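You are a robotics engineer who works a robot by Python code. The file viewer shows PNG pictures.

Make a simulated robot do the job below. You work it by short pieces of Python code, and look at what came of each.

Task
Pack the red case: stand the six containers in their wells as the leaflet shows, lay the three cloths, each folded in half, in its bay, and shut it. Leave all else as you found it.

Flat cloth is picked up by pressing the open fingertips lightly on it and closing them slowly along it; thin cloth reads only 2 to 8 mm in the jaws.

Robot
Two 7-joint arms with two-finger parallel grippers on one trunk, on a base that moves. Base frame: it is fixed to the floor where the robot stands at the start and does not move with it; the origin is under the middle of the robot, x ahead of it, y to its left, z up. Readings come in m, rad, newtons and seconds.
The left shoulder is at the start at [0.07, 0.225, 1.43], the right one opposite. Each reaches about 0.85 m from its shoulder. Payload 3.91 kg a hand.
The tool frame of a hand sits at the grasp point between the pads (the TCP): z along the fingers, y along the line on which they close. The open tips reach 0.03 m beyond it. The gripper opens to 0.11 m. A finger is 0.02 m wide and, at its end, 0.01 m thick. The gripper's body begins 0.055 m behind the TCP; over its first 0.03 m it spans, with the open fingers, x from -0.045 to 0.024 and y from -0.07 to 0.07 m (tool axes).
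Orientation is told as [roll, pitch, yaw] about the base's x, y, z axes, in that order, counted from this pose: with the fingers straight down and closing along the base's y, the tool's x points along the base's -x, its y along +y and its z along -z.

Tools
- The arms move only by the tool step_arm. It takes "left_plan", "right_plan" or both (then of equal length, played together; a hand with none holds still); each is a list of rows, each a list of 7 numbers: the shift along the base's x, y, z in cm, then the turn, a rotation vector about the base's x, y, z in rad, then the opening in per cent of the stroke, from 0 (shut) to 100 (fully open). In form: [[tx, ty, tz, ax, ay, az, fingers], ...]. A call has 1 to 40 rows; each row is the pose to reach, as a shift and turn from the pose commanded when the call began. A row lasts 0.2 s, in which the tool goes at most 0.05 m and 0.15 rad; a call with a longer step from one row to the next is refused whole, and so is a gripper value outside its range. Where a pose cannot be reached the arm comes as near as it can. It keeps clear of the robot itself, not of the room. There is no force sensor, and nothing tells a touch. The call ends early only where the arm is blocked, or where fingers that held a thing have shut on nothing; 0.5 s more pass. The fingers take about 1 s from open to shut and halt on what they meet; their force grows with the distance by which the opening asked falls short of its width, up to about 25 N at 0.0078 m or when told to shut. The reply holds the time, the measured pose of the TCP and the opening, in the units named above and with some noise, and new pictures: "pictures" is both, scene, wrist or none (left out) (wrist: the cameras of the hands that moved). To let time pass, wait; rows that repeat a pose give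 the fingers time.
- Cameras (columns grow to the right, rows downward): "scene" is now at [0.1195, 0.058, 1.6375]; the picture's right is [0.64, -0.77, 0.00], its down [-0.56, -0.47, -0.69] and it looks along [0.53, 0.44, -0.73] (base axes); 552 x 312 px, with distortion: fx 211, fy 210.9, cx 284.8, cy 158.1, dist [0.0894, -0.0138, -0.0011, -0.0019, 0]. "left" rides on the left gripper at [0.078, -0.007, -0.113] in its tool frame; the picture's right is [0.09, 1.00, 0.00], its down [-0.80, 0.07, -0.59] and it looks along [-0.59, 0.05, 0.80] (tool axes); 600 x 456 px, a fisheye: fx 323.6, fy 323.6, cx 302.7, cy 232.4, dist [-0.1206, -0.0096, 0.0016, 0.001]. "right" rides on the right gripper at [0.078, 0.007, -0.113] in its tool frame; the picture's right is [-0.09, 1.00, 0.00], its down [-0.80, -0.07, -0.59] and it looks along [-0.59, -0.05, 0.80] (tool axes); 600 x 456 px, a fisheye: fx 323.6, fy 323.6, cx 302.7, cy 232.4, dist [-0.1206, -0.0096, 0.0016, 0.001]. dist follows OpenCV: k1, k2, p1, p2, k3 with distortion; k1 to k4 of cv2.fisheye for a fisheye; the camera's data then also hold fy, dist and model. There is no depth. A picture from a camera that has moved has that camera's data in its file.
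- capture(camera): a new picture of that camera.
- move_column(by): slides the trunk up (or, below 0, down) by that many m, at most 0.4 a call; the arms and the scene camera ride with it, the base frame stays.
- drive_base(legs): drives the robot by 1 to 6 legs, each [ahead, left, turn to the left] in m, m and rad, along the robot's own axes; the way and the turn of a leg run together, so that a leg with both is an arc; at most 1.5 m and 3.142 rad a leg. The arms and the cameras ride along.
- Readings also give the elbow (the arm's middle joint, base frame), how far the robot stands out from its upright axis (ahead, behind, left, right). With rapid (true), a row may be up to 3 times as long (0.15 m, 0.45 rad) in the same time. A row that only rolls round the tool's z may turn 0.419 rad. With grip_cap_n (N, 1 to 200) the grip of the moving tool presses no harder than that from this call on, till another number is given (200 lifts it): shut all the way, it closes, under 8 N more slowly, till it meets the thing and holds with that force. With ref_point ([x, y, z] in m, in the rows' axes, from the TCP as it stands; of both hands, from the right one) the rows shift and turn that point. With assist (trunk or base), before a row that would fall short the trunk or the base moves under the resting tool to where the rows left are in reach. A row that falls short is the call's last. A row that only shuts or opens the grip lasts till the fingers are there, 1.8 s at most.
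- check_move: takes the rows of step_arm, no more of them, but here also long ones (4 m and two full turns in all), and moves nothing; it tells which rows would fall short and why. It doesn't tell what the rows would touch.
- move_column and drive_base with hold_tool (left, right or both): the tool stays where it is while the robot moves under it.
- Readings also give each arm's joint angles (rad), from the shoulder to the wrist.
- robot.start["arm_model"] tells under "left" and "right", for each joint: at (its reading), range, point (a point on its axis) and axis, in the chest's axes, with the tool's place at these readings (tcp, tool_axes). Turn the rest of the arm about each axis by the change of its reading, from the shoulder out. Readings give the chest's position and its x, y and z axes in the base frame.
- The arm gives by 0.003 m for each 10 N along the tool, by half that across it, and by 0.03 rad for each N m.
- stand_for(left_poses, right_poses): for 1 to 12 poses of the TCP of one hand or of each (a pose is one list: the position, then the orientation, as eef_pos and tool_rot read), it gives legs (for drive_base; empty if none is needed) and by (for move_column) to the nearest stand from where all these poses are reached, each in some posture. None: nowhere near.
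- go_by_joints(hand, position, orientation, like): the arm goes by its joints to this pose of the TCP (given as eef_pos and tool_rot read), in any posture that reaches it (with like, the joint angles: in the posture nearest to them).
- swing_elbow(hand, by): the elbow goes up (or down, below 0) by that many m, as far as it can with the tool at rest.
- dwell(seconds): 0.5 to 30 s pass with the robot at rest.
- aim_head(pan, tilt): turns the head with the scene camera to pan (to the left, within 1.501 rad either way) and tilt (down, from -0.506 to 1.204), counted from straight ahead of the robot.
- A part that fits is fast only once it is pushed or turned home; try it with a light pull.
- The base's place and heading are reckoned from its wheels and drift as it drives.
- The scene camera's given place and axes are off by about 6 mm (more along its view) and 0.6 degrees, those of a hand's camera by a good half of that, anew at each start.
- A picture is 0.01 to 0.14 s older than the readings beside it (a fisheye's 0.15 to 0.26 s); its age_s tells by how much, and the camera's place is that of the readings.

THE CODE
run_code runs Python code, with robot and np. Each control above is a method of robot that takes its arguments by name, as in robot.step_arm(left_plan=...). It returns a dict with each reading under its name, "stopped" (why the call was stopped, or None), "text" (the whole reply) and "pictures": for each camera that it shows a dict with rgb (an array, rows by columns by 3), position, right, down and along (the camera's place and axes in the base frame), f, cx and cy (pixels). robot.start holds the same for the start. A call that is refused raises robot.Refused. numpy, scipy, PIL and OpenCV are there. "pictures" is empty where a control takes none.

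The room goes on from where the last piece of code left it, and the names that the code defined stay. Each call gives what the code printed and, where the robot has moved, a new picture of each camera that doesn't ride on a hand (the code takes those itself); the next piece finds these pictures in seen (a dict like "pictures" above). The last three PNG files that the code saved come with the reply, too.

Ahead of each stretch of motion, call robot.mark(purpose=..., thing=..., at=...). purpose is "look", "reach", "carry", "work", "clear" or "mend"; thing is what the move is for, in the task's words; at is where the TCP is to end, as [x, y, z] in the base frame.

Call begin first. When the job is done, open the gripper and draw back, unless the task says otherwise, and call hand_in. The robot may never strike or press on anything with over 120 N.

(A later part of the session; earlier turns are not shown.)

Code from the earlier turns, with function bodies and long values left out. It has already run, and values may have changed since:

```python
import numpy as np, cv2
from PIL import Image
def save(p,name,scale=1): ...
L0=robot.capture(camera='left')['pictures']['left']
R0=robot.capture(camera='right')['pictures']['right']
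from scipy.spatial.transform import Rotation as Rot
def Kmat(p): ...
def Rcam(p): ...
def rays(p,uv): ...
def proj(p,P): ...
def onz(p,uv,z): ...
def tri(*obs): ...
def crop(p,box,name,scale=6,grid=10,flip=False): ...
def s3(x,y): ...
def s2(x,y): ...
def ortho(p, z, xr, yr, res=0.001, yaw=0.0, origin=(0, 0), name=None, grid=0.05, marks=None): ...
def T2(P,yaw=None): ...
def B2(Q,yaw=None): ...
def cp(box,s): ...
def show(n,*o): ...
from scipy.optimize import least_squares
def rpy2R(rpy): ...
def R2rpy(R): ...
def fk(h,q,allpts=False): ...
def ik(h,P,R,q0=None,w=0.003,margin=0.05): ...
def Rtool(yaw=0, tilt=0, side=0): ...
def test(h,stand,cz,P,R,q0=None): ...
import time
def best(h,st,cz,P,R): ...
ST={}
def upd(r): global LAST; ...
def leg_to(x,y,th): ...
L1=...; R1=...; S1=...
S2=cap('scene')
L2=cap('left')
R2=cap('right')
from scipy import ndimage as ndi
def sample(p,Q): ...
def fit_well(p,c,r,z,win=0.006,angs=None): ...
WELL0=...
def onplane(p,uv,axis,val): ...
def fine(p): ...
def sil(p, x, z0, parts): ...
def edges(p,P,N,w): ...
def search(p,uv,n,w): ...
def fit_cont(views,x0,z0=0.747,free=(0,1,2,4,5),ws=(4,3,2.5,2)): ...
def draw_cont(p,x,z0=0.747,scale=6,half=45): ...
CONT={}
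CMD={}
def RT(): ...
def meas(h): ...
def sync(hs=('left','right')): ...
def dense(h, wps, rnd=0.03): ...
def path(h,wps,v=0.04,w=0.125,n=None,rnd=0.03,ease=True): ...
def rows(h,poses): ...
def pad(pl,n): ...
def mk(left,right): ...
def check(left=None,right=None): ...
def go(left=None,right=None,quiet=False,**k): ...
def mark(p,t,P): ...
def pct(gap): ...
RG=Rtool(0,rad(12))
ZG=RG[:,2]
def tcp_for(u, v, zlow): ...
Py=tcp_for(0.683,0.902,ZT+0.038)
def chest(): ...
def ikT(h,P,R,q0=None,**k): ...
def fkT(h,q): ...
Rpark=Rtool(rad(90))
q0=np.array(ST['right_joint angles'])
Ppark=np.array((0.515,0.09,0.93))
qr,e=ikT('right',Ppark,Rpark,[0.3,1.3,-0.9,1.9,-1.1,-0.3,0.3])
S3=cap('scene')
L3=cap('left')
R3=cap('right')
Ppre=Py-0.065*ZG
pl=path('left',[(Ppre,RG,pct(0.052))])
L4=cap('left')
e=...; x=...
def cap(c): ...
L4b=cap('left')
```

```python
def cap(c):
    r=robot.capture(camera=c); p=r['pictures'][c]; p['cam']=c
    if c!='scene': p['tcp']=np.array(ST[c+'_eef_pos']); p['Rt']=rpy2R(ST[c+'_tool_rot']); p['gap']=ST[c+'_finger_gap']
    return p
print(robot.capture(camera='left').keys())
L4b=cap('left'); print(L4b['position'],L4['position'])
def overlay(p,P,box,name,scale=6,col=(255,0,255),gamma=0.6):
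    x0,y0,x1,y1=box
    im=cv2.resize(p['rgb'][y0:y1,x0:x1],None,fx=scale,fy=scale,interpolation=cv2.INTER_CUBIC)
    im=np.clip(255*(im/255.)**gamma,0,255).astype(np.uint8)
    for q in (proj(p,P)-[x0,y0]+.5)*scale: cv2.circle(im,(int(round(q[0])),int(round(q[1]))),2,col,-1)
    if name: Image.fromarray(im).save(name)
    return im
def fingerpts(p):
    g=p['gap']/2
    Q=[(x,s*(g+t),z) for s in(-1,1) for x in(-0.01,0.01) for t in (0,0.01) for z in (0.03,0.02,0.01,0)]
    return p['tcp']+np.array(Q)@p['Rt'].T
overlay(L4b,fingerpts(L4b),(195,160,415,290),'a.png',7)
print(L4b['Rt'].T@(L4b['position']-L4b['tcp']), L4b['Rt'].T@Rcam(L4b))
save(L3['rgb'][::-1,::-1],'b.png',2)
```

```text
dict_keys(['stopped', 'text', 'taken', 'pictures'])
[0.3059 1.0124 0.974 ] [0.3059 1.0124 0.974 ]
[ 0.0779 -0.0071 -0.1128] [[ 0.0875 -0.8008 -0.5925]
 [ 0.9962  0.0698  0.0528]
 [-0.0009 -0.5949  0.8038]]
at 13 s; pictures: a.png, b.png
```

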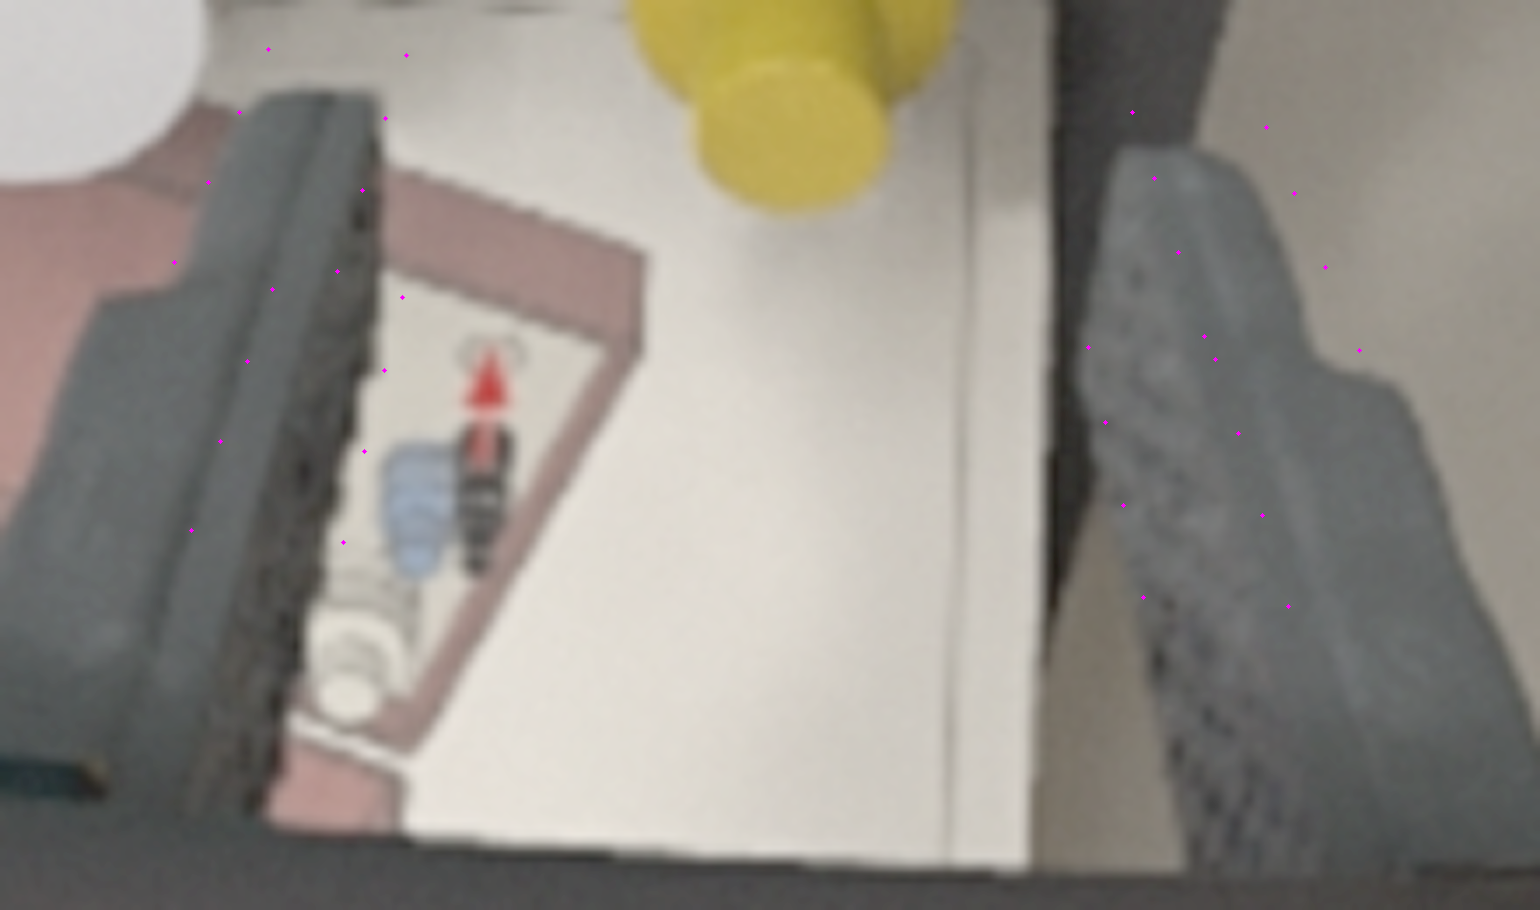

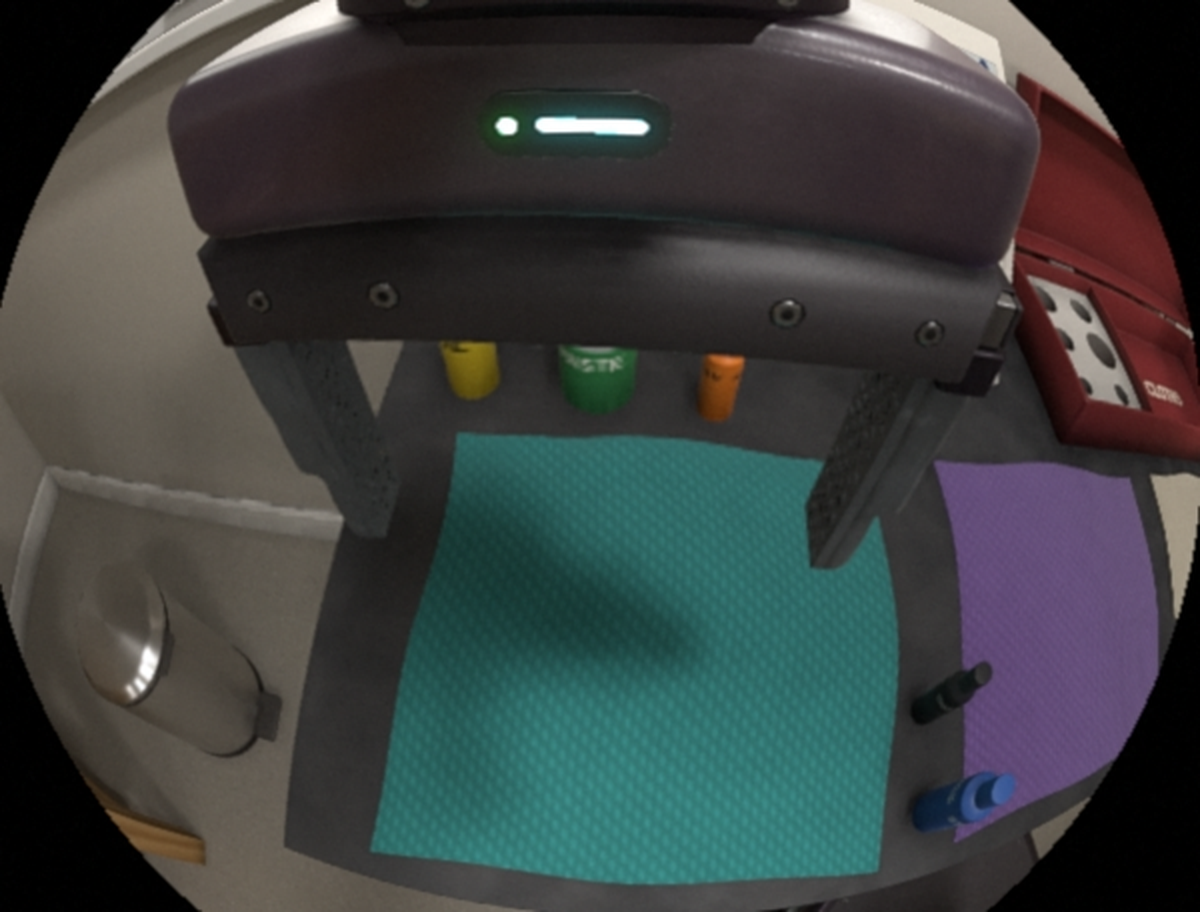

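```python
def fit_corner(p,c,su,sv,z):
    # su,sv: the signs that point into the cloth
    c=np.array(c,float)
    for w in (0.008,0.004,0.003):
        L=[]
        for ax in (0,1):
            t=np.linspace(0.005,0.022,9); s=np.arange(-w,w,0.0002)
            Q=np.zeros((9,len(s),3)); Q[...,2]=z
            Q[...,ax]=c[ax]+(su,sv)[ax]*t[:,None]; Q[...,1-ax]=c[1-ax]+s
            g=np.linalg.norm(ndi.gaussian_filter1d(sample(p,Q),3,axis=1,order=1,mode='nearest'),axis=-1)
            k=g.argmax(1); L.append(np.polyfit(Q[:,0,ax]-c[ax],s[k],1,full=True))
        (a0,b0),(a1,b1)=L[0][0],L[1][0]
        du=(b1+a1*b0)/(1-a0*a1); dv=b0+a0*du; c=c+[du,dv]
    return c,float(np.sqrt((L[0][1][0]+L[1][1][0])/18))
CC0={'tFL':(0.641,0.905,-1,-1),'tFR':(0.637,0.657,-1,1),'tNL':(0.394,0.911,1,-1),'tNR':(0.391,0.667,1,1),
     'pFL':(0.642,0.607,-1,-1),'pFR':(0.637,0.360,-1,1),'pNL':(0.395,0.616,1,-1),'pNR':(0.39,0.37,1,1),
     'bFL':(0.641,0.309,-1,-1),'bFR':(0.636,0.064,-1,1),'bNL':(0.393,0.315,1,-1),'bNR':(0.389,0.071,1,1)}
VIEWS=dict(L0=L0,R0=R0,L1=L1,L2=L2,L3=L3,L4=L4,R1=R1,R2=R2,R3=R3,S1=S1,S2=S2,S3=S3)
for n,p in VIEWS.items(): p['cam']={'L':'left','R':'right','S':'scene'}[n[0]]
vis=dict(L0='tFL tFR tNR pFL pFR pNL pNR bFL bNL bNR',R0='pFR bFL bFR bNL bNR',L1='tFL tFR tNL tNR pFL pFR pNR bFL',L2='tFL tNL tNR pFL pFR',L3='tFL tNL tNR pFL',L4='tFL tFR pFL',R1='tFR pFL pFR bFL bFR bNR',R2='tFR pFL pFR bFL bFR bNR',R3='bFR bNR',S1='tFL tFR tNL pFL pFR pNL bFL',S2='tFL tFR tNL pFL pFR pNL bFL',S3='tFL tFR tNL pFL pFR pNL bFL pNR bNL')
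OBS=[]
for n,ks in vis.items():
    p=VIEWS[n]
    for k in ks.split():
        c0=np.array(CC0[k][:2])+(np.array([-0.005,0.003]) if n[1]=='0' else 0)+(np.array([0.0,0.008]) if n[0]=='S' else 0)
        c,e=fit_corner(p,c0,*CC0[k][2:],0.747); print(n,k,c,round(e,4),end=' | ')
        if e<0.0006: OBS.append((n,k,proj(p,B2([*c,0.747]))[0],0.4))
    print()
for n,ks in dict(L0='black orange blue green',R0='orange green',R1='black orange blue green white yellow',R2='black orange blue green white yellow',L1='black orange blue green yellow',L2='orange green yellow',L3='green yellow',S3='black orange blue green white yellow').items():
    for k in ks.split():
        w=np.array(WELL0[k])+([0.004,-0.002,0] if n[1]!='0' else 0)+([0,0.008,0] if n[0]=='S' else 0)
        c,r_,e,m=fit_well(VIEWS[n],w,w[2],0.7755); OBS.append((n,'w'+k,proj(VIEWS[n],B2([*c,0.7755]))[0],0.25))
        if n in('S3','L3'): print(n,k,c,r_,e)
```

```text
L0 tFL [0.6334 0.8964] 0.0003 | L0 tFR [0.63   0.6524] 0.0004 | L0 tNR [0.3849 0.6585] 0.0007 | L0 pFL [0.6366 0.6056] 0.0002 | L0 pFR [0.6346 0.3599] 0.0003 | L0 pNL [0.3894 0.61  ] 0.0002 | L0 pNR [0.3869 0.3647] 0.0002 | L0 bFL [0.6396 0.3106] 0.0004 | L0 bNL [0.3915 0.3159] 0.0002 | L0 bNR [0.3891 0.0687] 0.0003 | 
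R0 pFR [0.6332 0.3571] 0.0005 | R0 bFL [0.6379 0.3061] 0.0004 | R0 bFR [0.6331 0.0593] 0.0004 | R0 bNL [0.3889 0.3105] 0.0007 | R0 bNR [0.3855 0.0646] 0.0002 | 
L1 tFL [0.6428 0.9056] 0.0003 | L1 tFR [0.6389 0.6598] 0.0003 | L1 tNL [0.395  0.9117] 0.0002 | L1 tNR [0.3907 0.6655] 0.0001 | L1 pFL [0.6438 0.6096] 0.0002 | L1 pFR [0.6412 0.3631] 0.0005 | L1 pNR [0.391  0.3672] 0.0002 | L1 bFL [0.6466 0.3137] 0.0003 | 
L2 tFL [0.6413 0.9051] 0.0003 | L2 tNL [0.3948 0.9117] 0.0002 | L2 tNR [0.3907 0.6666] 0.0002 | L2 pFL [0.6437 0.6095] 0.0003 | L2 pFR [0.6396 0.3638] 0.0004 | 
L3 tFL [0.6419 0.9051] 0.0002 | L3 tNL [0.3955 0.9116] 0.0002 | L3 tNR [0.3914 0.6672] 0.0002 | L3 pFL [0.644  0.6114] 0.0003 | 
L4 tFL [0.6443 0.9068] 0.0001 | L4 tFR [0.6404 0.6624] 0.0002 | L4 pFL [0.645  0.6101] 0.0004 | 
R1 tFR [0.6368 0.6536] 0.0004 | R1 pFL [0.6412 0.604 ] 0.0002 | R1 pFR [0.6363 0.3589] 0.0002 | R1 bFL [0.6406 0.3089] 0.0003 | R1 bFR [0.6354 0.0647] 0.0004 | R1 bNR [0.3889 0.0728] 0.0003 | 
R2 tFR [0.6375 0.652 ] 0.0003 | R2 pFL [0.6421 0.6032] 0.0002 | R2 pFR [0.636 0.357] 0.0002 | R2 bFL [0.6404 0.308 ] 0.0002 | R2 bFR [0.6356 0.0647] 0.0003 | R2 bNR [0.3895 0.0725] 0.0002 | 
R3 bFR [0.6359 0.0586] 0.0001 | R3 bNR [0.3917 0.0661] 0.0001 | 
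S1 tFL [0.647 0.908] 0.0002 | S1 tFR [0.6438 0.6607] 0.0005 | S1 tNL [0.3866 0.9231] 0.001 | S1 pFL [0.6499 0.6116] 0.0005 | S1 pFR [0.6413 0.3643] 0.0007 | S1 pNL [0.4011 0.6197] 0.0004 | S1 bFL [0.6479 0.317 ] 0.0004 | 
S2 tFL [0.6414 0.9066] 0.0006 | S2 tFR [0.6449 0.6599] 0.0004 | S2 tNL [0.4014 0.9138] 0.0002 | S2 pFL [0.6478 0.611 ] 0.0004 | S2 pFR [0.642  0.3681] 0.0004 | S2 pNL [0.4002 0.6185] 0.0003 | S2 bFL [0.6471 0.3149] 0.0003 | 
S3 tFL [0.6507 0.8997] 0.0006 | S3 tFR [0.6427 0.6597] 0.0003 | S3 tNL [0.3996 0.9126] 0.0004 | S3 pFL [0.6482 0.61  ] 0.0004 | S3 pFR [0.6411 0.3654] 0.0005 | S3 pNL [0.4018 0.6174] 0.0004 | S3 bFL [0.648  0.3176] 0.0003 | S3 pNR [0.3952 0.3722] 0.0004 | S3 bNL [0.3982 0.3234] 0.0004 | 
L3 green [0.7633 0.3626] 0.022381559069080365 0.0007994721088914417
L3 yellow [0.8171 0.3623] 0.016068300669661598 0.0007556455508473201
S3 black [0.7101 0.4335] 0.009479424180370368 0.00018544417130355716
S3 orange [0.7097 0.3684] 0.011227008092932284 0.0003914650511918274
S3 blue [0.7637 0.4334] 0.014015818803754843 0.00021519782690692432
S3 green [0.7636 0.3678] 0.02260812052349634 0.0004053534731035327
S3 white [0.8179 0.4331] 0.019274111715554546 0.00039062626579494664
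S3 yellow [0.8169 0.3679] 0.016084388875845856 0.0007786734730299344
at 13 s; pictures: none, as the robot has not moved
```

```python
def fc(p,box,s=8):
    x0,y0,x1,y1=box
    im=cv2.resize(p['rgb'][y0:y1,x0:x1],None,fx=s,fy=s,interpolation=cv2.INTER_CUBIC)
    return np.clip(255*(im/255.)**0.6,0,255).astype(np.uint8)
Image.fromarray(np.vstack([np.hstack([fc(L3,(160,160,220,220)),fc(L3,(380,170,440,230))]),np.hstack([fc(R3,(160,170,220,230)),fc(R3,(385,155,445,215))])])).save('a.png')
```

```text
at 13 s; pictures: a.png
```

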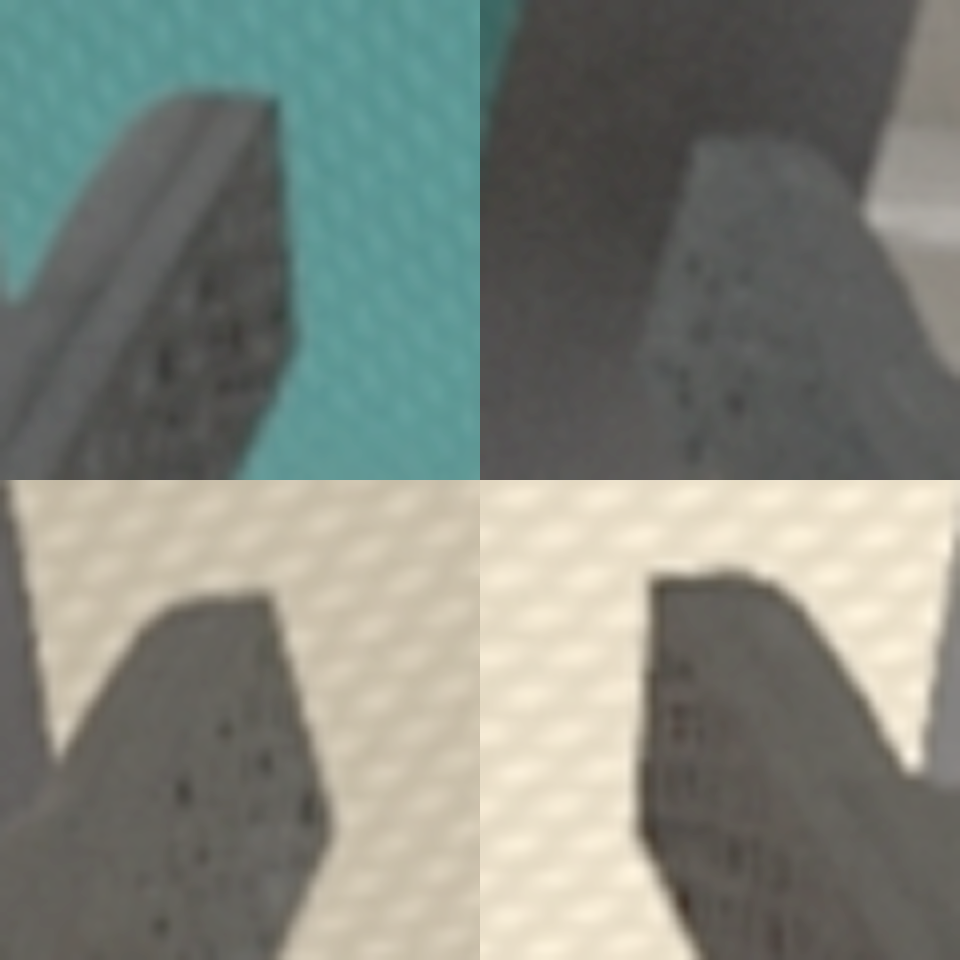

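```python
f1=cp((160,160),8); f2=cp((380,170),8); f3=cp((160,170),8); f4=cp((385,155),8); f5=cp((195,160),7)
# (cam, gap, sx, sy, uv)
FOBS=[('left',0.1102,1,-1,f1(278,95)),('left',0.1102,-1,-1,f1(299,348)),('left',0.1102,1,1,f2(695-480,143)),('left',0.1102,-1,1,f2(636-480,365)),
      ('right',0.1102,1,-1,f3(270,593-480)),('right',0.1102,-1,-1,f3(334,838-480)),('right',0.1102,1,1,f4(650-480,576-480)),('right',0.1102,-1,1,f4(637-480,830-480)),
      ('left',0.0515,1,-1,f5(378,95)),('left',0.0515,1,1,f5(1120,147)),('left',0.0515,-1,1,f5(1078,380))]
def mount_cam(c):
    s=1 if c=='left' else -1
    a=np.radians(5)*s
    Rm=np.array([[0.0875*s,-0.8008,-0.5925],[0.9962,0.0698*s,0.0528*s],[0,-0.5949,0.8038]])
    return dict(position=np.array([0.078,-0.007*s,-0.113]),right=Rm[:,0],down=Rm[:,1],along=Rm[:,2],f=323.6,fy=323.6,cx=302.7,cy=232.4,dist=L0['dist'],model='fisheye')
Rt_=rpy2R(robot.start['left_tool_rot']); print(Rt_.T@(L0['position']-robot.start['left_eef_pos']),Rt_.T@Rcam(L0))
Rt_=rpy2R(robot.start['right_tool_rot']); print(Rt_.T@(R0['position']-robot.start['right_eef_pos']),Rt_.T@Rcam(R0))
def corr(p,x,extra=None):
    q=dict(p); R=Rcam(p); pos=p['position']+R@x[:3]; R=R@Rot.from_rotvec(x[3:6]).as_matrix()
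    if extra is not None:
        Rz=Rot.from_euler('z',extra[2]).as_matrix(); pos=Rz@pos+[extra[0],extra[1],0]; R=Rz@R
    q.update(position=pos,right=R[:,0],down=R[:,1],along=R[:,2]); return q
def run_ba(OBS,FOBS,groups=lambda n:'0' if n[1:]=='0' else None):
    names=sorted({o[1] for o in OBS}); gs=sorted({groups(o[0]) for o in OBS}-{None}); vn=sorted({o[0] for o in OBS})
    P0=np.array([T2(onz(VIEWS[[o for o in OBS if o[1]==k][-1][0]],[[o for o in OBS if o[1]==k][-1][2]],0.7755 if k[0]=='w' else 0.747))[0][:2] for k in names])
    nb=18+2+3+3*len(gs); nv=6*len(vn)
    def unpack(x):
        return dict(left=x[0:6],right=x[6:12],scene=x[12:18]),x[18],x[19],x[20:23],{g:x[23+3*i:26+3*i] for i,g in enumerate(gs)},x[nb:nb+nv].reshape(-1,6),x[nb+nv:].reshape(-1,2)
    def f(x):
        M,zc,zw,ft,G,V,P=unpack(x); out=[]
        for j,n in enumerate(vn):
            p=corr(VIEWS[n],M[VIEWS[n]['cam']]+V[j],G.get(groups(n))); oo=[o for o in OBS if o[0]==n]
            Q=np.array([[*P[names.index(o[1])],zw if o[1][0]=='w' else zc] for o in oo])
            out.append(((proj(p,B2(Q))-np.array([o[2] for o in oo]))/np.array([o[3] for o in oo])[:,None]).ravel())
        for c,g,sx,sy,uv in FOBS:
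            out.append((proj(corr(mount_cam(c),M[c]),[sx*ft[0],sy*(g/2+ft[1]),ft[2]])[0]-uv)/0.5)
        out+= [M['left']/np.r_[[.002]*3,[.004]*3],M['right']/np.r_[[.002]*3,[.004]*3],M['scene']/np.r_[[.005]*3,[.008]*3],(ft-[0.01,0,0.03])/[0.001,0.0005,0.0005],(V/np.r_[[.0005]*3,[.001]*3]).ravel()]
        return np.concatenate(out)
    x0=np.r_[np.zeros(18),0.747,0.7755,0.01,0,0.03,np.zeros(3*len(gs)+nv),P0.ravel()]
    s=least_squares(f,x0,loss='soft_l1',x_scale=0.001,max_nfev=25)
    M,zc,zw,ft,G,V,P=unpack(s.x); sd=np.sqrt(np.diag(np.linalg.inv(s.jac.T@s.jac)))
    print('rms',np.sqrt(np.mean(s.fun**2)),'zc',zc,'zw',zw,sd[18:20],'ft',ft,G)
    for i,k in enumerate(M): print(k,M[k]*1000,sd[6*i:6*i+6]*1000)
    return M,zc,zw,dict(zip(names,P))
t0=time.time(); MNT,ZC,ZW,PTS=run_ba(OBS,FOBS); print(time.time()-t0)
for k,v in PTS.items(): print(k,v)
```

```text
[ 0.0778 -0.007  -0.1127] [[ 0.0884 -0.8009 -0.5922]
 [ 0.9961  0.0702  0.0538]
 [-0.0015 -0.5946  0.804 ]]
[ 0.0785  0.0069 -0.1137] [[-0.0883 -0.801  -0.5921]
 [ 0.9961 -0.0724 -0.0506]
 [-0.0024 -0.5942  0.8043]]
rms 0.603220292398118 zc 0.740079598232626 zw 0.7727970626279058 [0.001  0.0011] ft [0.0096 0.0004 0.0301] {'0': array([-0.0007,  0.0021, -0.0069])}
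left [ 0.8674 -2.5479 -1.4838 -2.1783  1.1976  5.7936] [0.2929 0.491  1.0454 2.0748 1.4478 1.3194]
right [ 2.3215 -0.3421 -0.6549 -0.7321 -3.3427 -1.6792] [0.3457 0.4963 0.9909 2.1606 1.4919 1.3557]
scene [  2.2158   1.5604 -10.5588  -4.834    2.1904  -0.3016] [3.0404 3.7225 1.9429 4.1775 3.2793 2.0632]
11.21345853805542
bFL [0.6434 0.3089]
bFR [0.6381 0.0598]
bNL [0.3914 0.3171]
bNR [0.3863 0.0675]
pFL [0.6442 0.6083]
pFR [0.6388 0.3593]
pNL [0.393  0.6163]
pNR [0.3874 0.3667]
tFL [0.6444 0.9087]
tFR [0.6392 0.6586]
tNL [0.3926 0.9161]
tNR [0.3874 0.6665]
wblack [0.7054 0.4282]
wblue [0.7595 0.428 ]
wgreen [0.7592 0.362 ]
worange [0.7054 0.3622]
wwhite [0.8134 0.4279]
wyellow [0.813  0.3618]
at 13 s; pictures: none, as the robot has not moved
```

```python
def C(p): return corr(p,MNT[p['cam']])
ZT=0.739
for n in CONT:
    vs=[L1,L2,L4] if n in('yellow','green','orange') else ([L1,L2,L3] if n!='white' else [R1,R2,L4])
    for vv in ([vs[-1]],vs):
        x,e,k=fit_cont([(C(p),'sbt') for p in vv],CONT[n],z0=ZT,ws=(6,4,3,2)); print(n,len(vv),x,round(e,2),k)
    CONT[n]=x
a=cp((290,125),8); b=cp((0,175),9)
Pc=T2(onz(C(R1),[a(852,915)],ZW))[0]; print('plate far-left',Pc,'top',onplane(C(R1),[a(868,965)],0,Pc[0]))
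Pd=T2(onz(C(R1),[a(245,960)],ZW))[0]; print('plate far-right',Pd,'divider top',onplane(C(R1),[a(243,1008)],0,Pd[0]))
show('front-left top',(C(R1),a(950,172)),(C(L1),b(868,228)))
show('front-left bot',(C(R1),a(862,75)),(C(L1),b(968,100)))
print('well bottom',onplane(C(R1),[a(375,615)],0,0.7592+0.023))
Image.fromarray(np.hstack([draw_cont(C(L4),CONT[n],ZT,half=55,scale=4) for n in('yellow','green','orange')])).save('a.png')
```

```text
yellow 1 [0.688  0.9062 0.0164 0.055  0.0089 0.0759] 0.21 45
yellow 3 [0.6876 0.9062 0.0162 0.055  0.0087 0.076 ] 0.21 135
green 1 [0.688  0.8275 0.0229 0.045  0.0226 0.062 ] 0.11 44
green 3 [0.6874 0.8279 0.0225 0.045  0.0224 0.0624] 0.32 134
orange 1 [0.6751 0.755  0.0113 0.05   0.007  0.0682] 0.16 45
orange 3 [0.6744 0.7559 0.0107 0.05   0.0069 0.0689] 0.35 135
white 1 [0.6655 0.639  0.0197 0.06   0.011  0.08  ] 0.25 45
white 3 [0.6647 0.6416 0.0189 0.06   0.0108 0.0815] 0.29 135
blue 1 [0.4186 0.6349 0.0126 0.057  0.0076 0.073 ] 0.25 45
blue 3 [0.4185 0.6359 0.0122 0.057  0.0074 0.0741] 0.32 135
black 1 [0.4808 0.6411 0.0087 0.05   0.006  0.0642] 0.22 45
black 3 [0.4804 0.6414 0.0086 0.05   0.0057 0.0645] 0.21 135
plate far-left [0.8466 0.4612 0.7728] top [[0.8466 0.4609 0.79  ]]
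plate far-right [0.8455 0.3293 0.7728] divider top [[0.8455 0.3283 0.7885]]
front-left top [0.6686 0.4666 0.79  ] [0.0002, 0.0002]
front-left bot [0.6679 0.4638 0.7397] [0.0001, 0.0001]
well bottom [[0.7822 0.3618 0.7418]]
at 13 s; pictures: a.png
```

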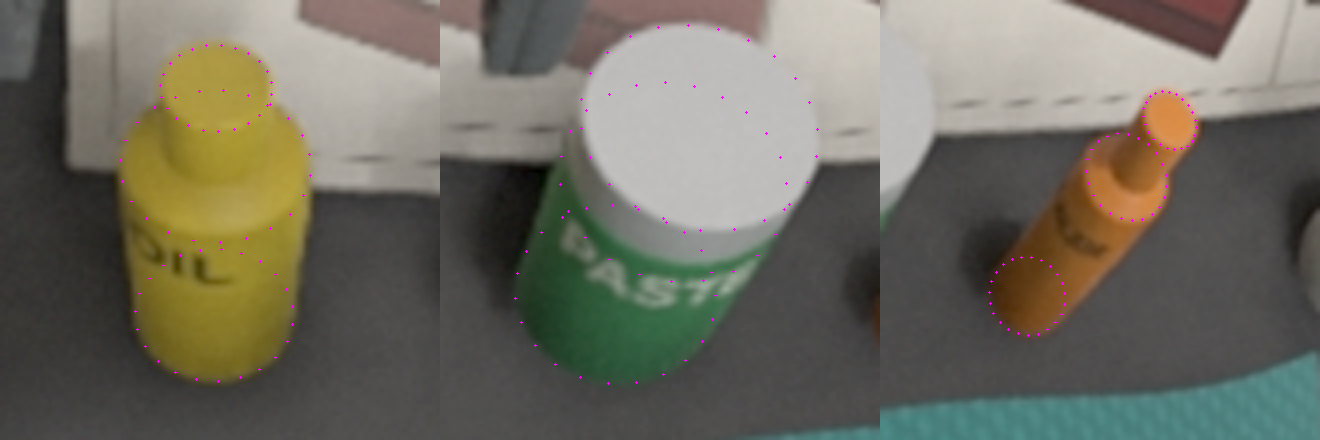

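```python
def terr(h): return meas(h)[0]-CMD[h][0]
def hold(h,g,n=1): return [(CMD[h][0].copy(),CMD[h][1].copy(),g)]*n
Py=tcp_for(0.688,0.9062,ZT+0.040)
mark('reach','yellow container',Py)
pl=path('left',[(Py-terr('left'),)],v=0.025)
go(pl)
L5=cap('left')
x,e,k=fit_cont([(C(L5),'bt')],CONT['yellow'],z0=ZT,free=(0,1,5)); print(x,e,k, 'wanted',Py)
save(L5['rgb'][::-1,::-1],'a.png',2)
Image.fromarray(draw_cont(C(L5),x,ZT,half=80,scale=5)).save('b.png')
```

```text
left joints allow a turn about the tool's z of: [3.491, -2.443]
left at [0.6849 0.9074 0.8099] err mm [-1.2  0.6 -0. ] rot [ 0.002 -0.002 -0.001] gap 0.0515 q [ 1.02  0.73 -0.62  0.07 -1.01 -0.36  0.55]
[0.6888 0.9073 0.0162 0.055  0.0087 0.0763] 0.1588297253217108 24 wanted [0.6838 0.9062 0.8104]
at 15 s; pictures: scene, a.png, b.png
```

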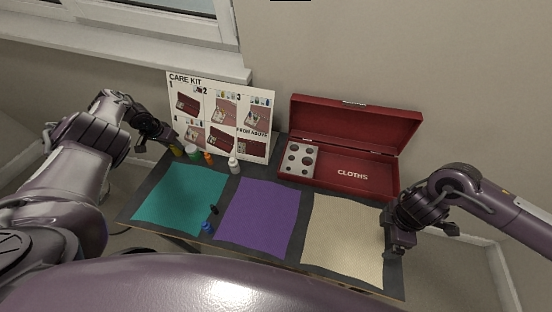

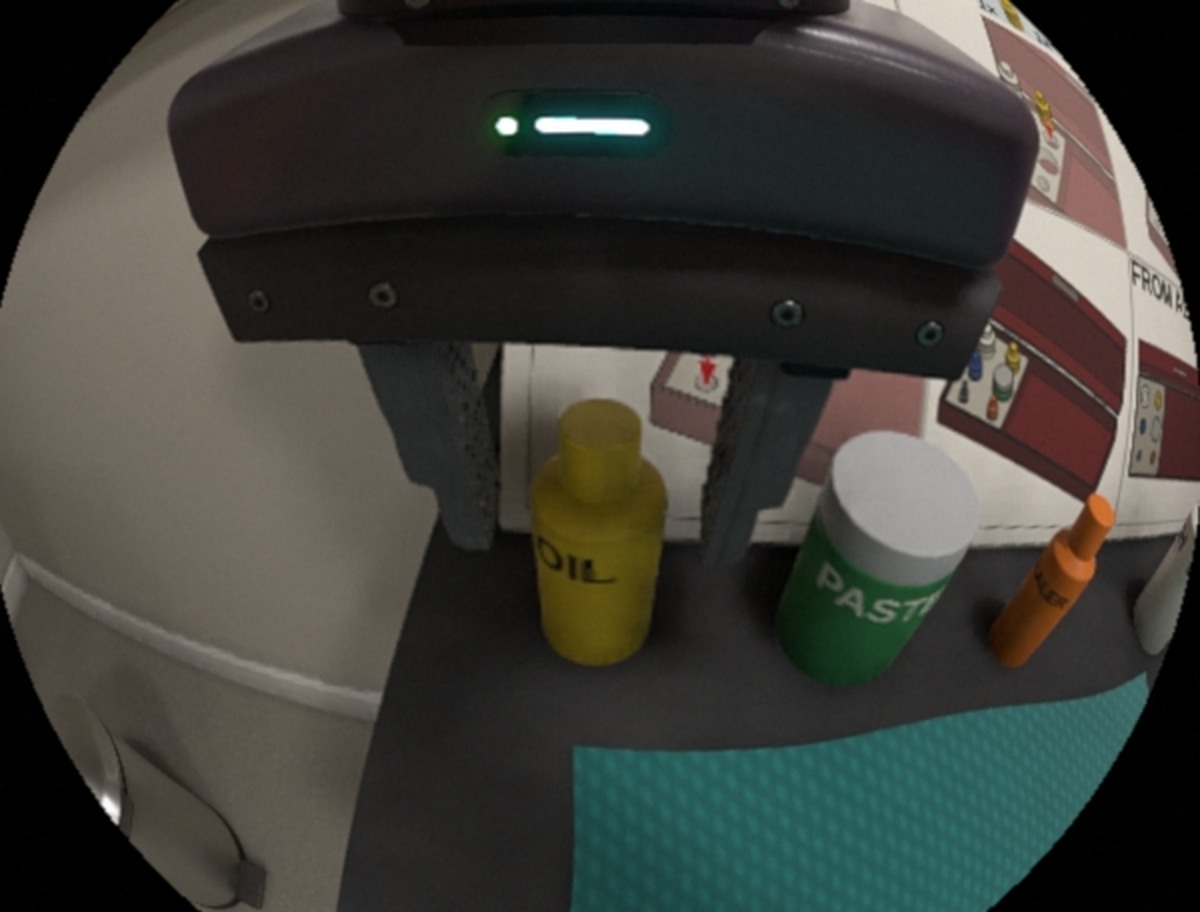

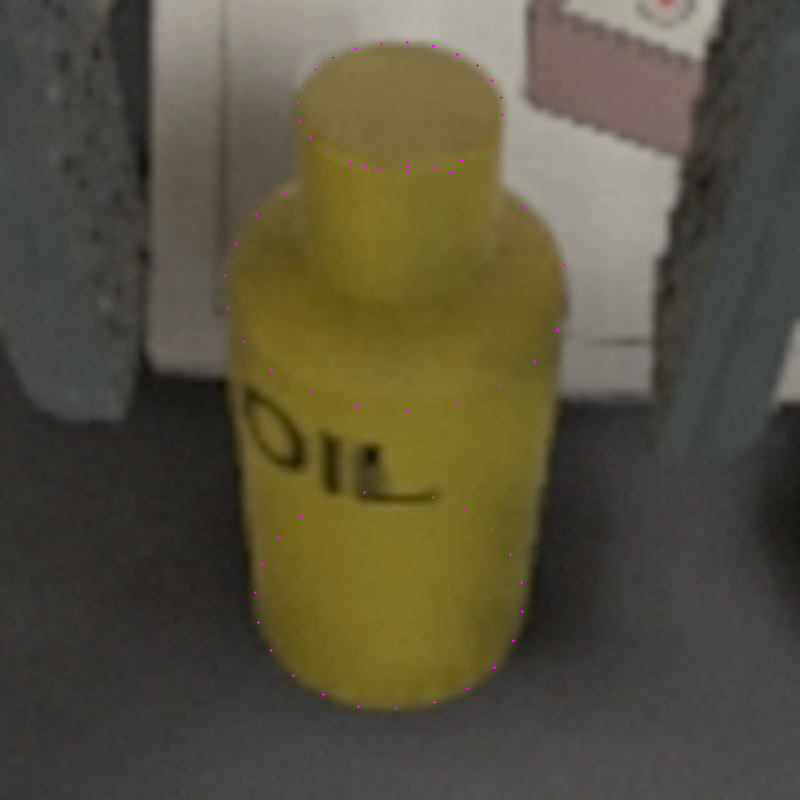

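```python
go(hold('left',0),grip_cap_n=15)
L6=cap('left')
x,e,k=fit_cont([(C(L6),'bt')],x,z0=ZT,free=(0,1,5)); print(x,e,k)
def inhand(x,z0):
    P,R=meas('left'); return R.T@(np.array([x[0],x[1],z0])-P), R.T@np.array([0,0,1.])
HB,HA=inhand(x,ZT); print(HB,HA)
Image.fromarray(draw_cont(C(L6),x,ZT,half=80,scale=5)).save('b.png')
W={k[1:]:np.array(v) for k,v in PTS.items() if k[0]=='w'}
def tcp_bottom(u,v,z): return np.array([u,v,z])-RG@HB
Ph=tcp_bottom(*W['yellow'],ZW+0.02); print(Ph)
P=CMD['left'][0]
pl=path('left',[(P+[-0.012,-0.003,0.10],),((0.665,0.47,0.915),),(Ph+[0,0,0.03],),(Ph,)],rnd=0.07,v=0.045); print(len(pl)); check(pl)
```

```text
left joints allow a turn about the tool's z of: [3.491, -2.443]
left at [0.6848 0.9072 0.8096] err mm [-1.3  0.4 -0.3] rot [ 0.     0.003 -0.002] gap 0.031 q [ 1.02  0.72 -0.56  0.06 -1.   -0.41  0.5 ]
[0.6895 0.9073 0.0162 0.055  0.0087 0.0767] 0.2915478984433095 24
[0.0098 0.0001 0.0701] [-0.2045  0.     -0.9789]
[0.8081 0.3616 0.8634]
18
every row is in reach
at 16 s; pictures: scene, b.png
```

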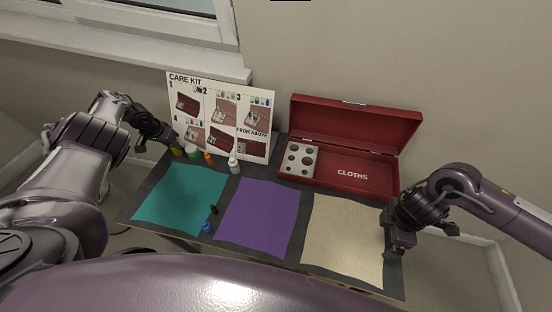

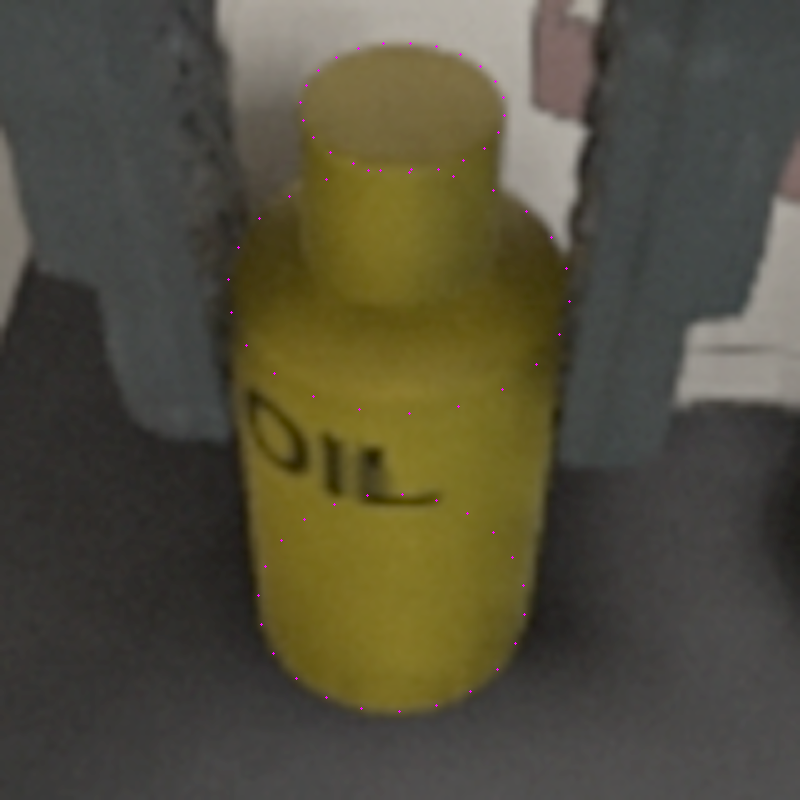

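```python
mark('carry','yellow container',tcp_bottom(*W['yellow'],0.742))
go(pl)
L7=cap('left')
WR=dict(black=0.0095,orange=0.0118,blue=0.014,green=0.023,white=0.0195,yellow=0.0165)
def wells_in(p,names):
    out={}
    for n in names:
        c,r_,e,k=fit_well(C(p),W[n],WR[n],ZW,win=0.004); out[n]=c; print('  ',n,c,'d mm',(1000*(c-W[n])).round(1),'r',round(r_,4),round(e,5),k)
    return out
wells_in(L7,W)
P,R=meas('left'); Bt=P+R@HB; print('bottom by grasp',Bt,'axis',R@HA)
x7,e,k=fit_cont([(C(L7),'bt')],np.r_[Bt[:2],x[2:]],z0=Bt[2],free=(0,1,5)); print(x7,e,k)
save(L7['rgb'][::-1,::-1],'a.png',2)
Image.fromarray(draw_cont(C(L7),x7,Bt[2],half=80,scale=5)).save('b.png')
```

```text
left joints allow a turn about the tool's z of: [4.712, -2.967]
left at [0.8081 0.3584 0.864 ] err mm [-0.  -3.3  0.6] rot [-0.002 -0.002 -0.   ] gap 0.031 q [ 1.23 -0.13 -1.22  0.25 -1.08 -0.5   1.74]
   black [0.706 0.429] d mm [0.6 0.8] r 0.0098 1e-05 63
   blue [0.7601 0.4288] d mm [0.6 0.8] r 0.0143 1e-05 72
   green [0.76   0.3626] d mm [0.8 0.6] r 0.0232 1e-05 72
   orange [0.7084 0.3577] d mm [ 3.1 -4.5] r 0.0106 0.00083 30
   white [0.814  0.4285] d mm [0.6 0.6] r 0.0197 1e-05 72
   yellow [0.8142 0.3625] d mm [1.2 0.7] r 0.0169 1e-05 38
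bottom by grasp [0.8131 0.3584 0.7934] axis [-0.005  0.002  1.   ]
[0.8127 0.3584 0.0162 0.055  0.0087 0.0769] 0.30028687017758926 25
at 21 s; pictures: scene, a.png, b.png
```

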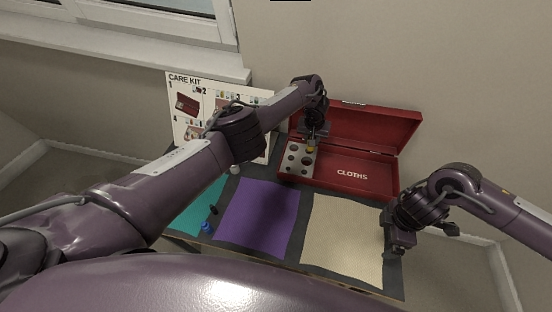

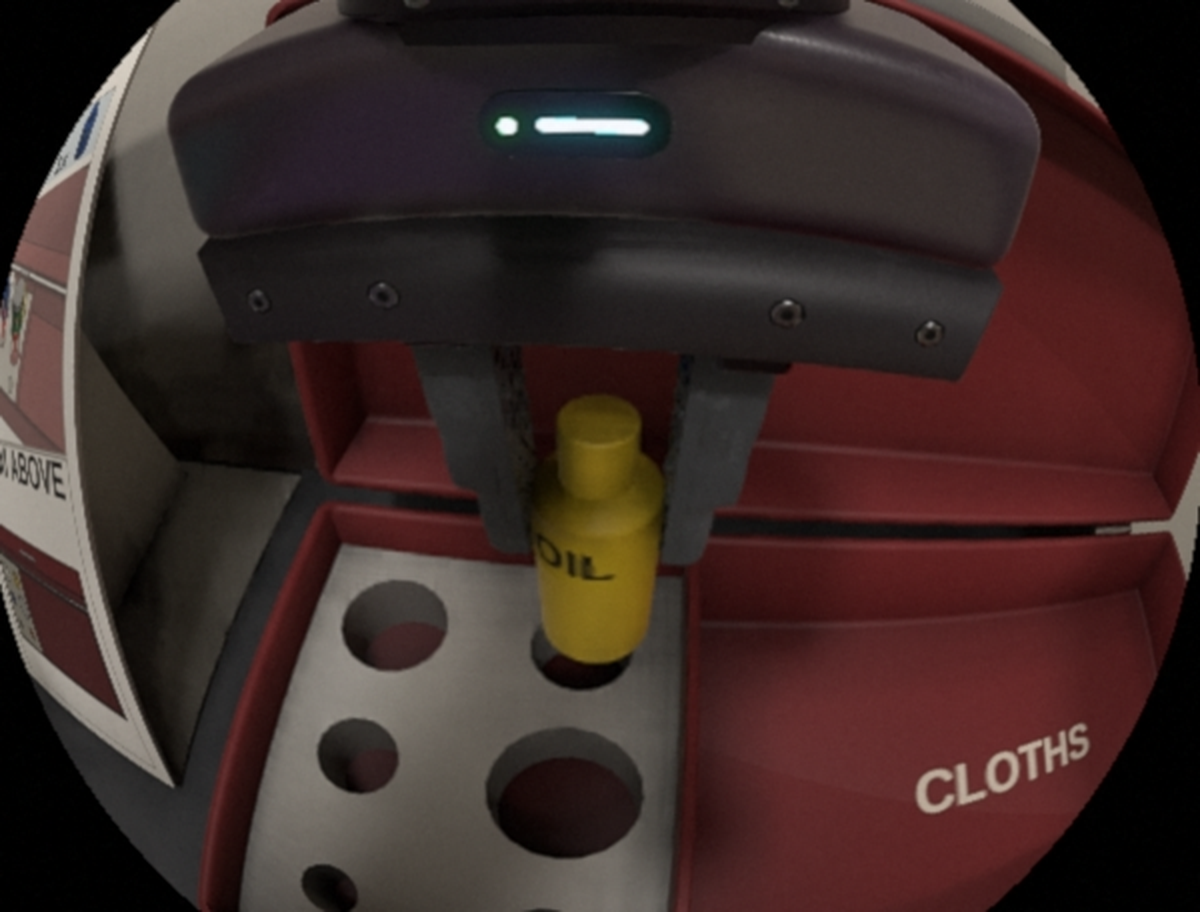

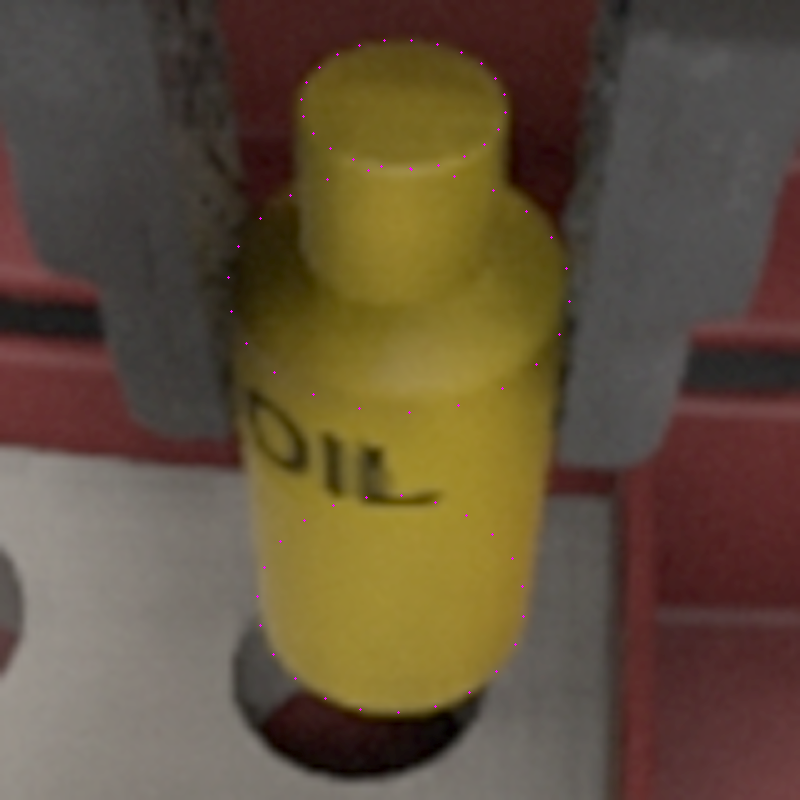

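```python
W={k:v+[0.0007,0.0007] for k,v in W.items()}
WR=dict(black=0.0098,orange=0.0121,blue=0.0143,green=0.0232,white=0.0197,yellow=0.0168)
def offs(name,xc,refs,show=True):
    p=cap('left'); 
    d=[]
    for n in refs:
        c,r_,e,k=fit_well(C(p),W[n],WR[n],ZW,win=0.004)
        if k>45 and abs(r_-WR[n])<0.0006: d.append(c-W[n])
    dd=np.median(d,0) if d else np.zeros(2)
    P,R=meas('left'); Bt=P+R@HB
    xx,e,k=fit_cont([(C(p),'bt')],np.r_[Bt[:2],xc[2:]],z0=Bt[2],free=(0,1,5))
    o=W[name]+dd-xx[:2]
    print('wells shift',(1000*dd).round(1),len(d),'foot',xx[:2],'z',round(Bt[2],4),'H',round(xx[5],4),'foot vs grasp',(1000*(xx[:2]-Bt[:2])).round(1),'to go mm',(1000*o).round(2))
    if show:
        save(p['rgb'][::-1,::-1],'a.png',2); Image.fromarray(draw_cont(C(p),xx,Bt[2],half=80,scale=5)).save('b.png')
    return o,Bt[2],p
o=W['yellow']-x7[:2]
go(path('left',[(CMD['left'][0]+[o[0],o[1],ZW+0.003-Bt[2]],)],v=0.012))
o,zb,L8=offs('yellow',x,['white','blue','green','black'])
```

```text
left joints allow a turn about the tool's z of: [4.538, -2.967]
left at [0.8094 0.3615 0.8455] err mm [ 0.3 -4.1 -0.3] rot [-0.002 -0.002 -0.   ] gap 0.031 q [ 1.2  -0.16 -1.08  0.15 -0.98 -0.58  1.56]
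wells shift [ 0.1 -0.2] 4 foot [0.8121 0.3616] z 0.7749 H 0.0781 foot vs grasp [-2.4  0. ] to go mm [1.78 0.72]
at 22 s; pictures: scene, a.png, b.png
```

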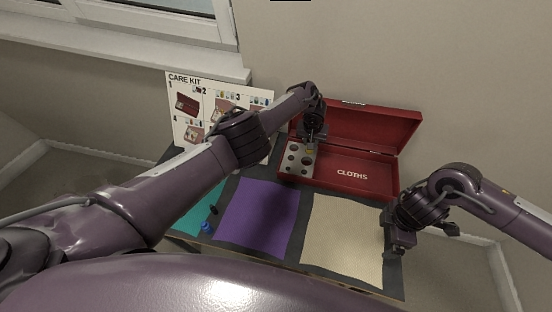

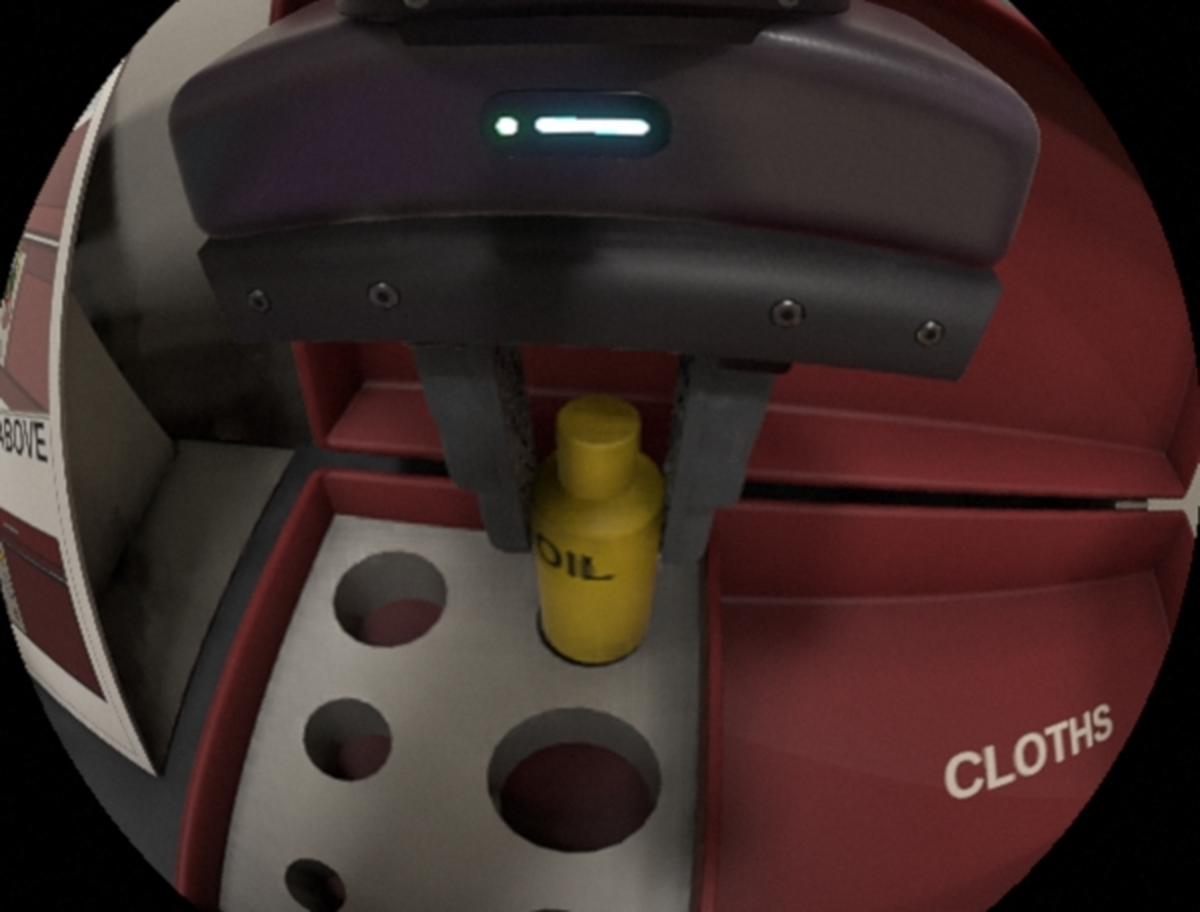

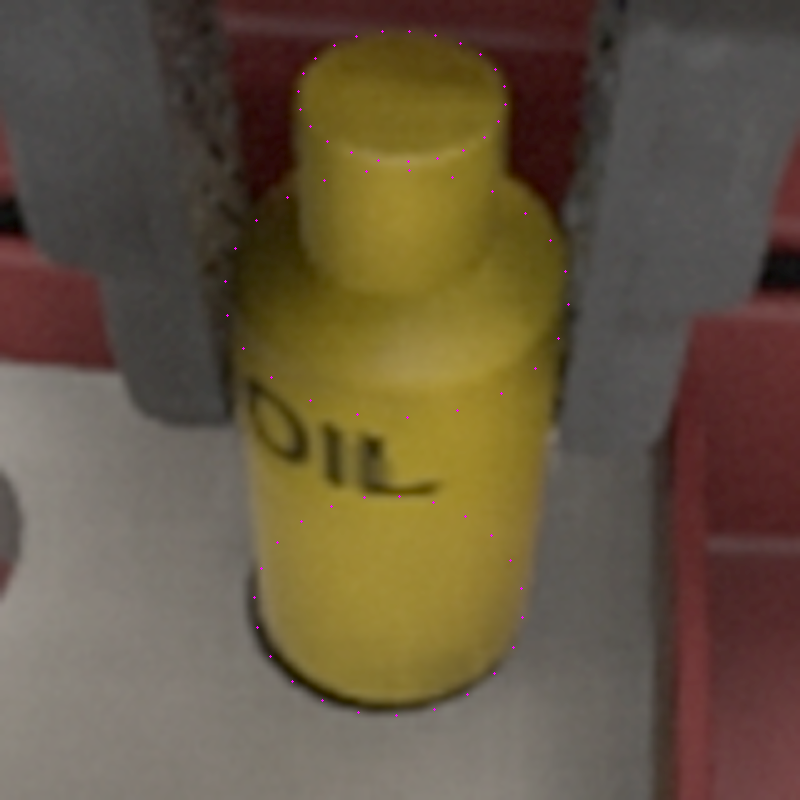

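```python
P=CMD['left'][0]
pl=path('left',[(P+[-0.0005,0.0009,-0.0005],),(P+[-0.0005,0.0012,0.7425-zb],)],v=0.008,rnd=0.001); print(len(pl)); check(pl)
print(ST['chest position'],ST['trunk travel left (down, up)'])
q,e=ikT('left',pl[-1][0],RG,margin=0.0); print(q,e)
```

```text
6
every row is in reach
[0.0569, 0.3448, 1.2815] [-0.777, 0.163]
[ 1.1201 -0.1749 -0.751   0.0865 -0.6988 -0.7725  1.1676] 0.00038748756301595677
at 22 s; pictures: scene
```

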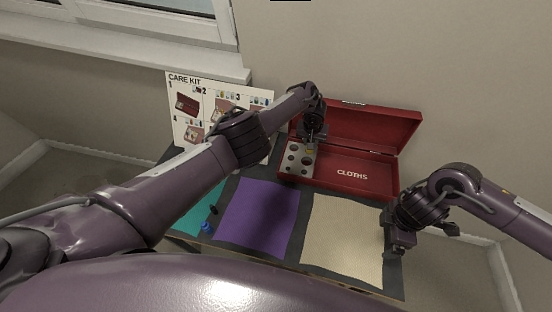

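```python
def slip(p0,p1,box=(275,150,325,260)):
    # shift of the held thing between two hand pictures, px
    x0,y0,x1,y1=box
    a=cv2.cvtColor(p0['rgb'],cv2.COLOR_RGB2GRAY)[y0:y1,x0:x1].astype(np.float32); b=cv2.cvtColor(p1['rgb'],cv2.COLOR_RGB2GRAY)[y0:y1,x0:x1].astype(np.float32)
    return np.round(cv2.phaseCorrelate(a,b,cv2.createHanningWindow((x1-x0,y1-y0),cv2.CV_32F))[0],2)
go(path('left',[(P+[-0.0005,0.0009,-0.0005],),(P+[-0.0005,0.0011,-0.011],)],v=0.005,rnd=0.001))
L9=cap('left'); print('slip',slip(L8,L9)); Pm,Rm=meas('left'); print('foot',Pm+Rm@HB,W['yellow'])
Image.fromarray(np.hstack([fc(L8,(240,100,360,270),5)[::-1,::-1],fc(L9,(240,100,360,270),5)[::-1,::-1]])).save('a.png')
```

```text
left joints allow a turn about the tool's z of: [4.363, -2.967]
left at [0.8088 0.3634 0.8344] err mm [ 0.2 -3.4 -0.4] rot [-0.002 -0.002 -0.   ] gap 0.031 q [ 1.14 -0.13 -0.93  0.21 -0.9  -0.71  1.44]
slip [-0.04  0.04]
foot [0.8139 0.3633 0.7638] [0.8137 0.3625]
at 24 s; pictures: scene, a.png
```

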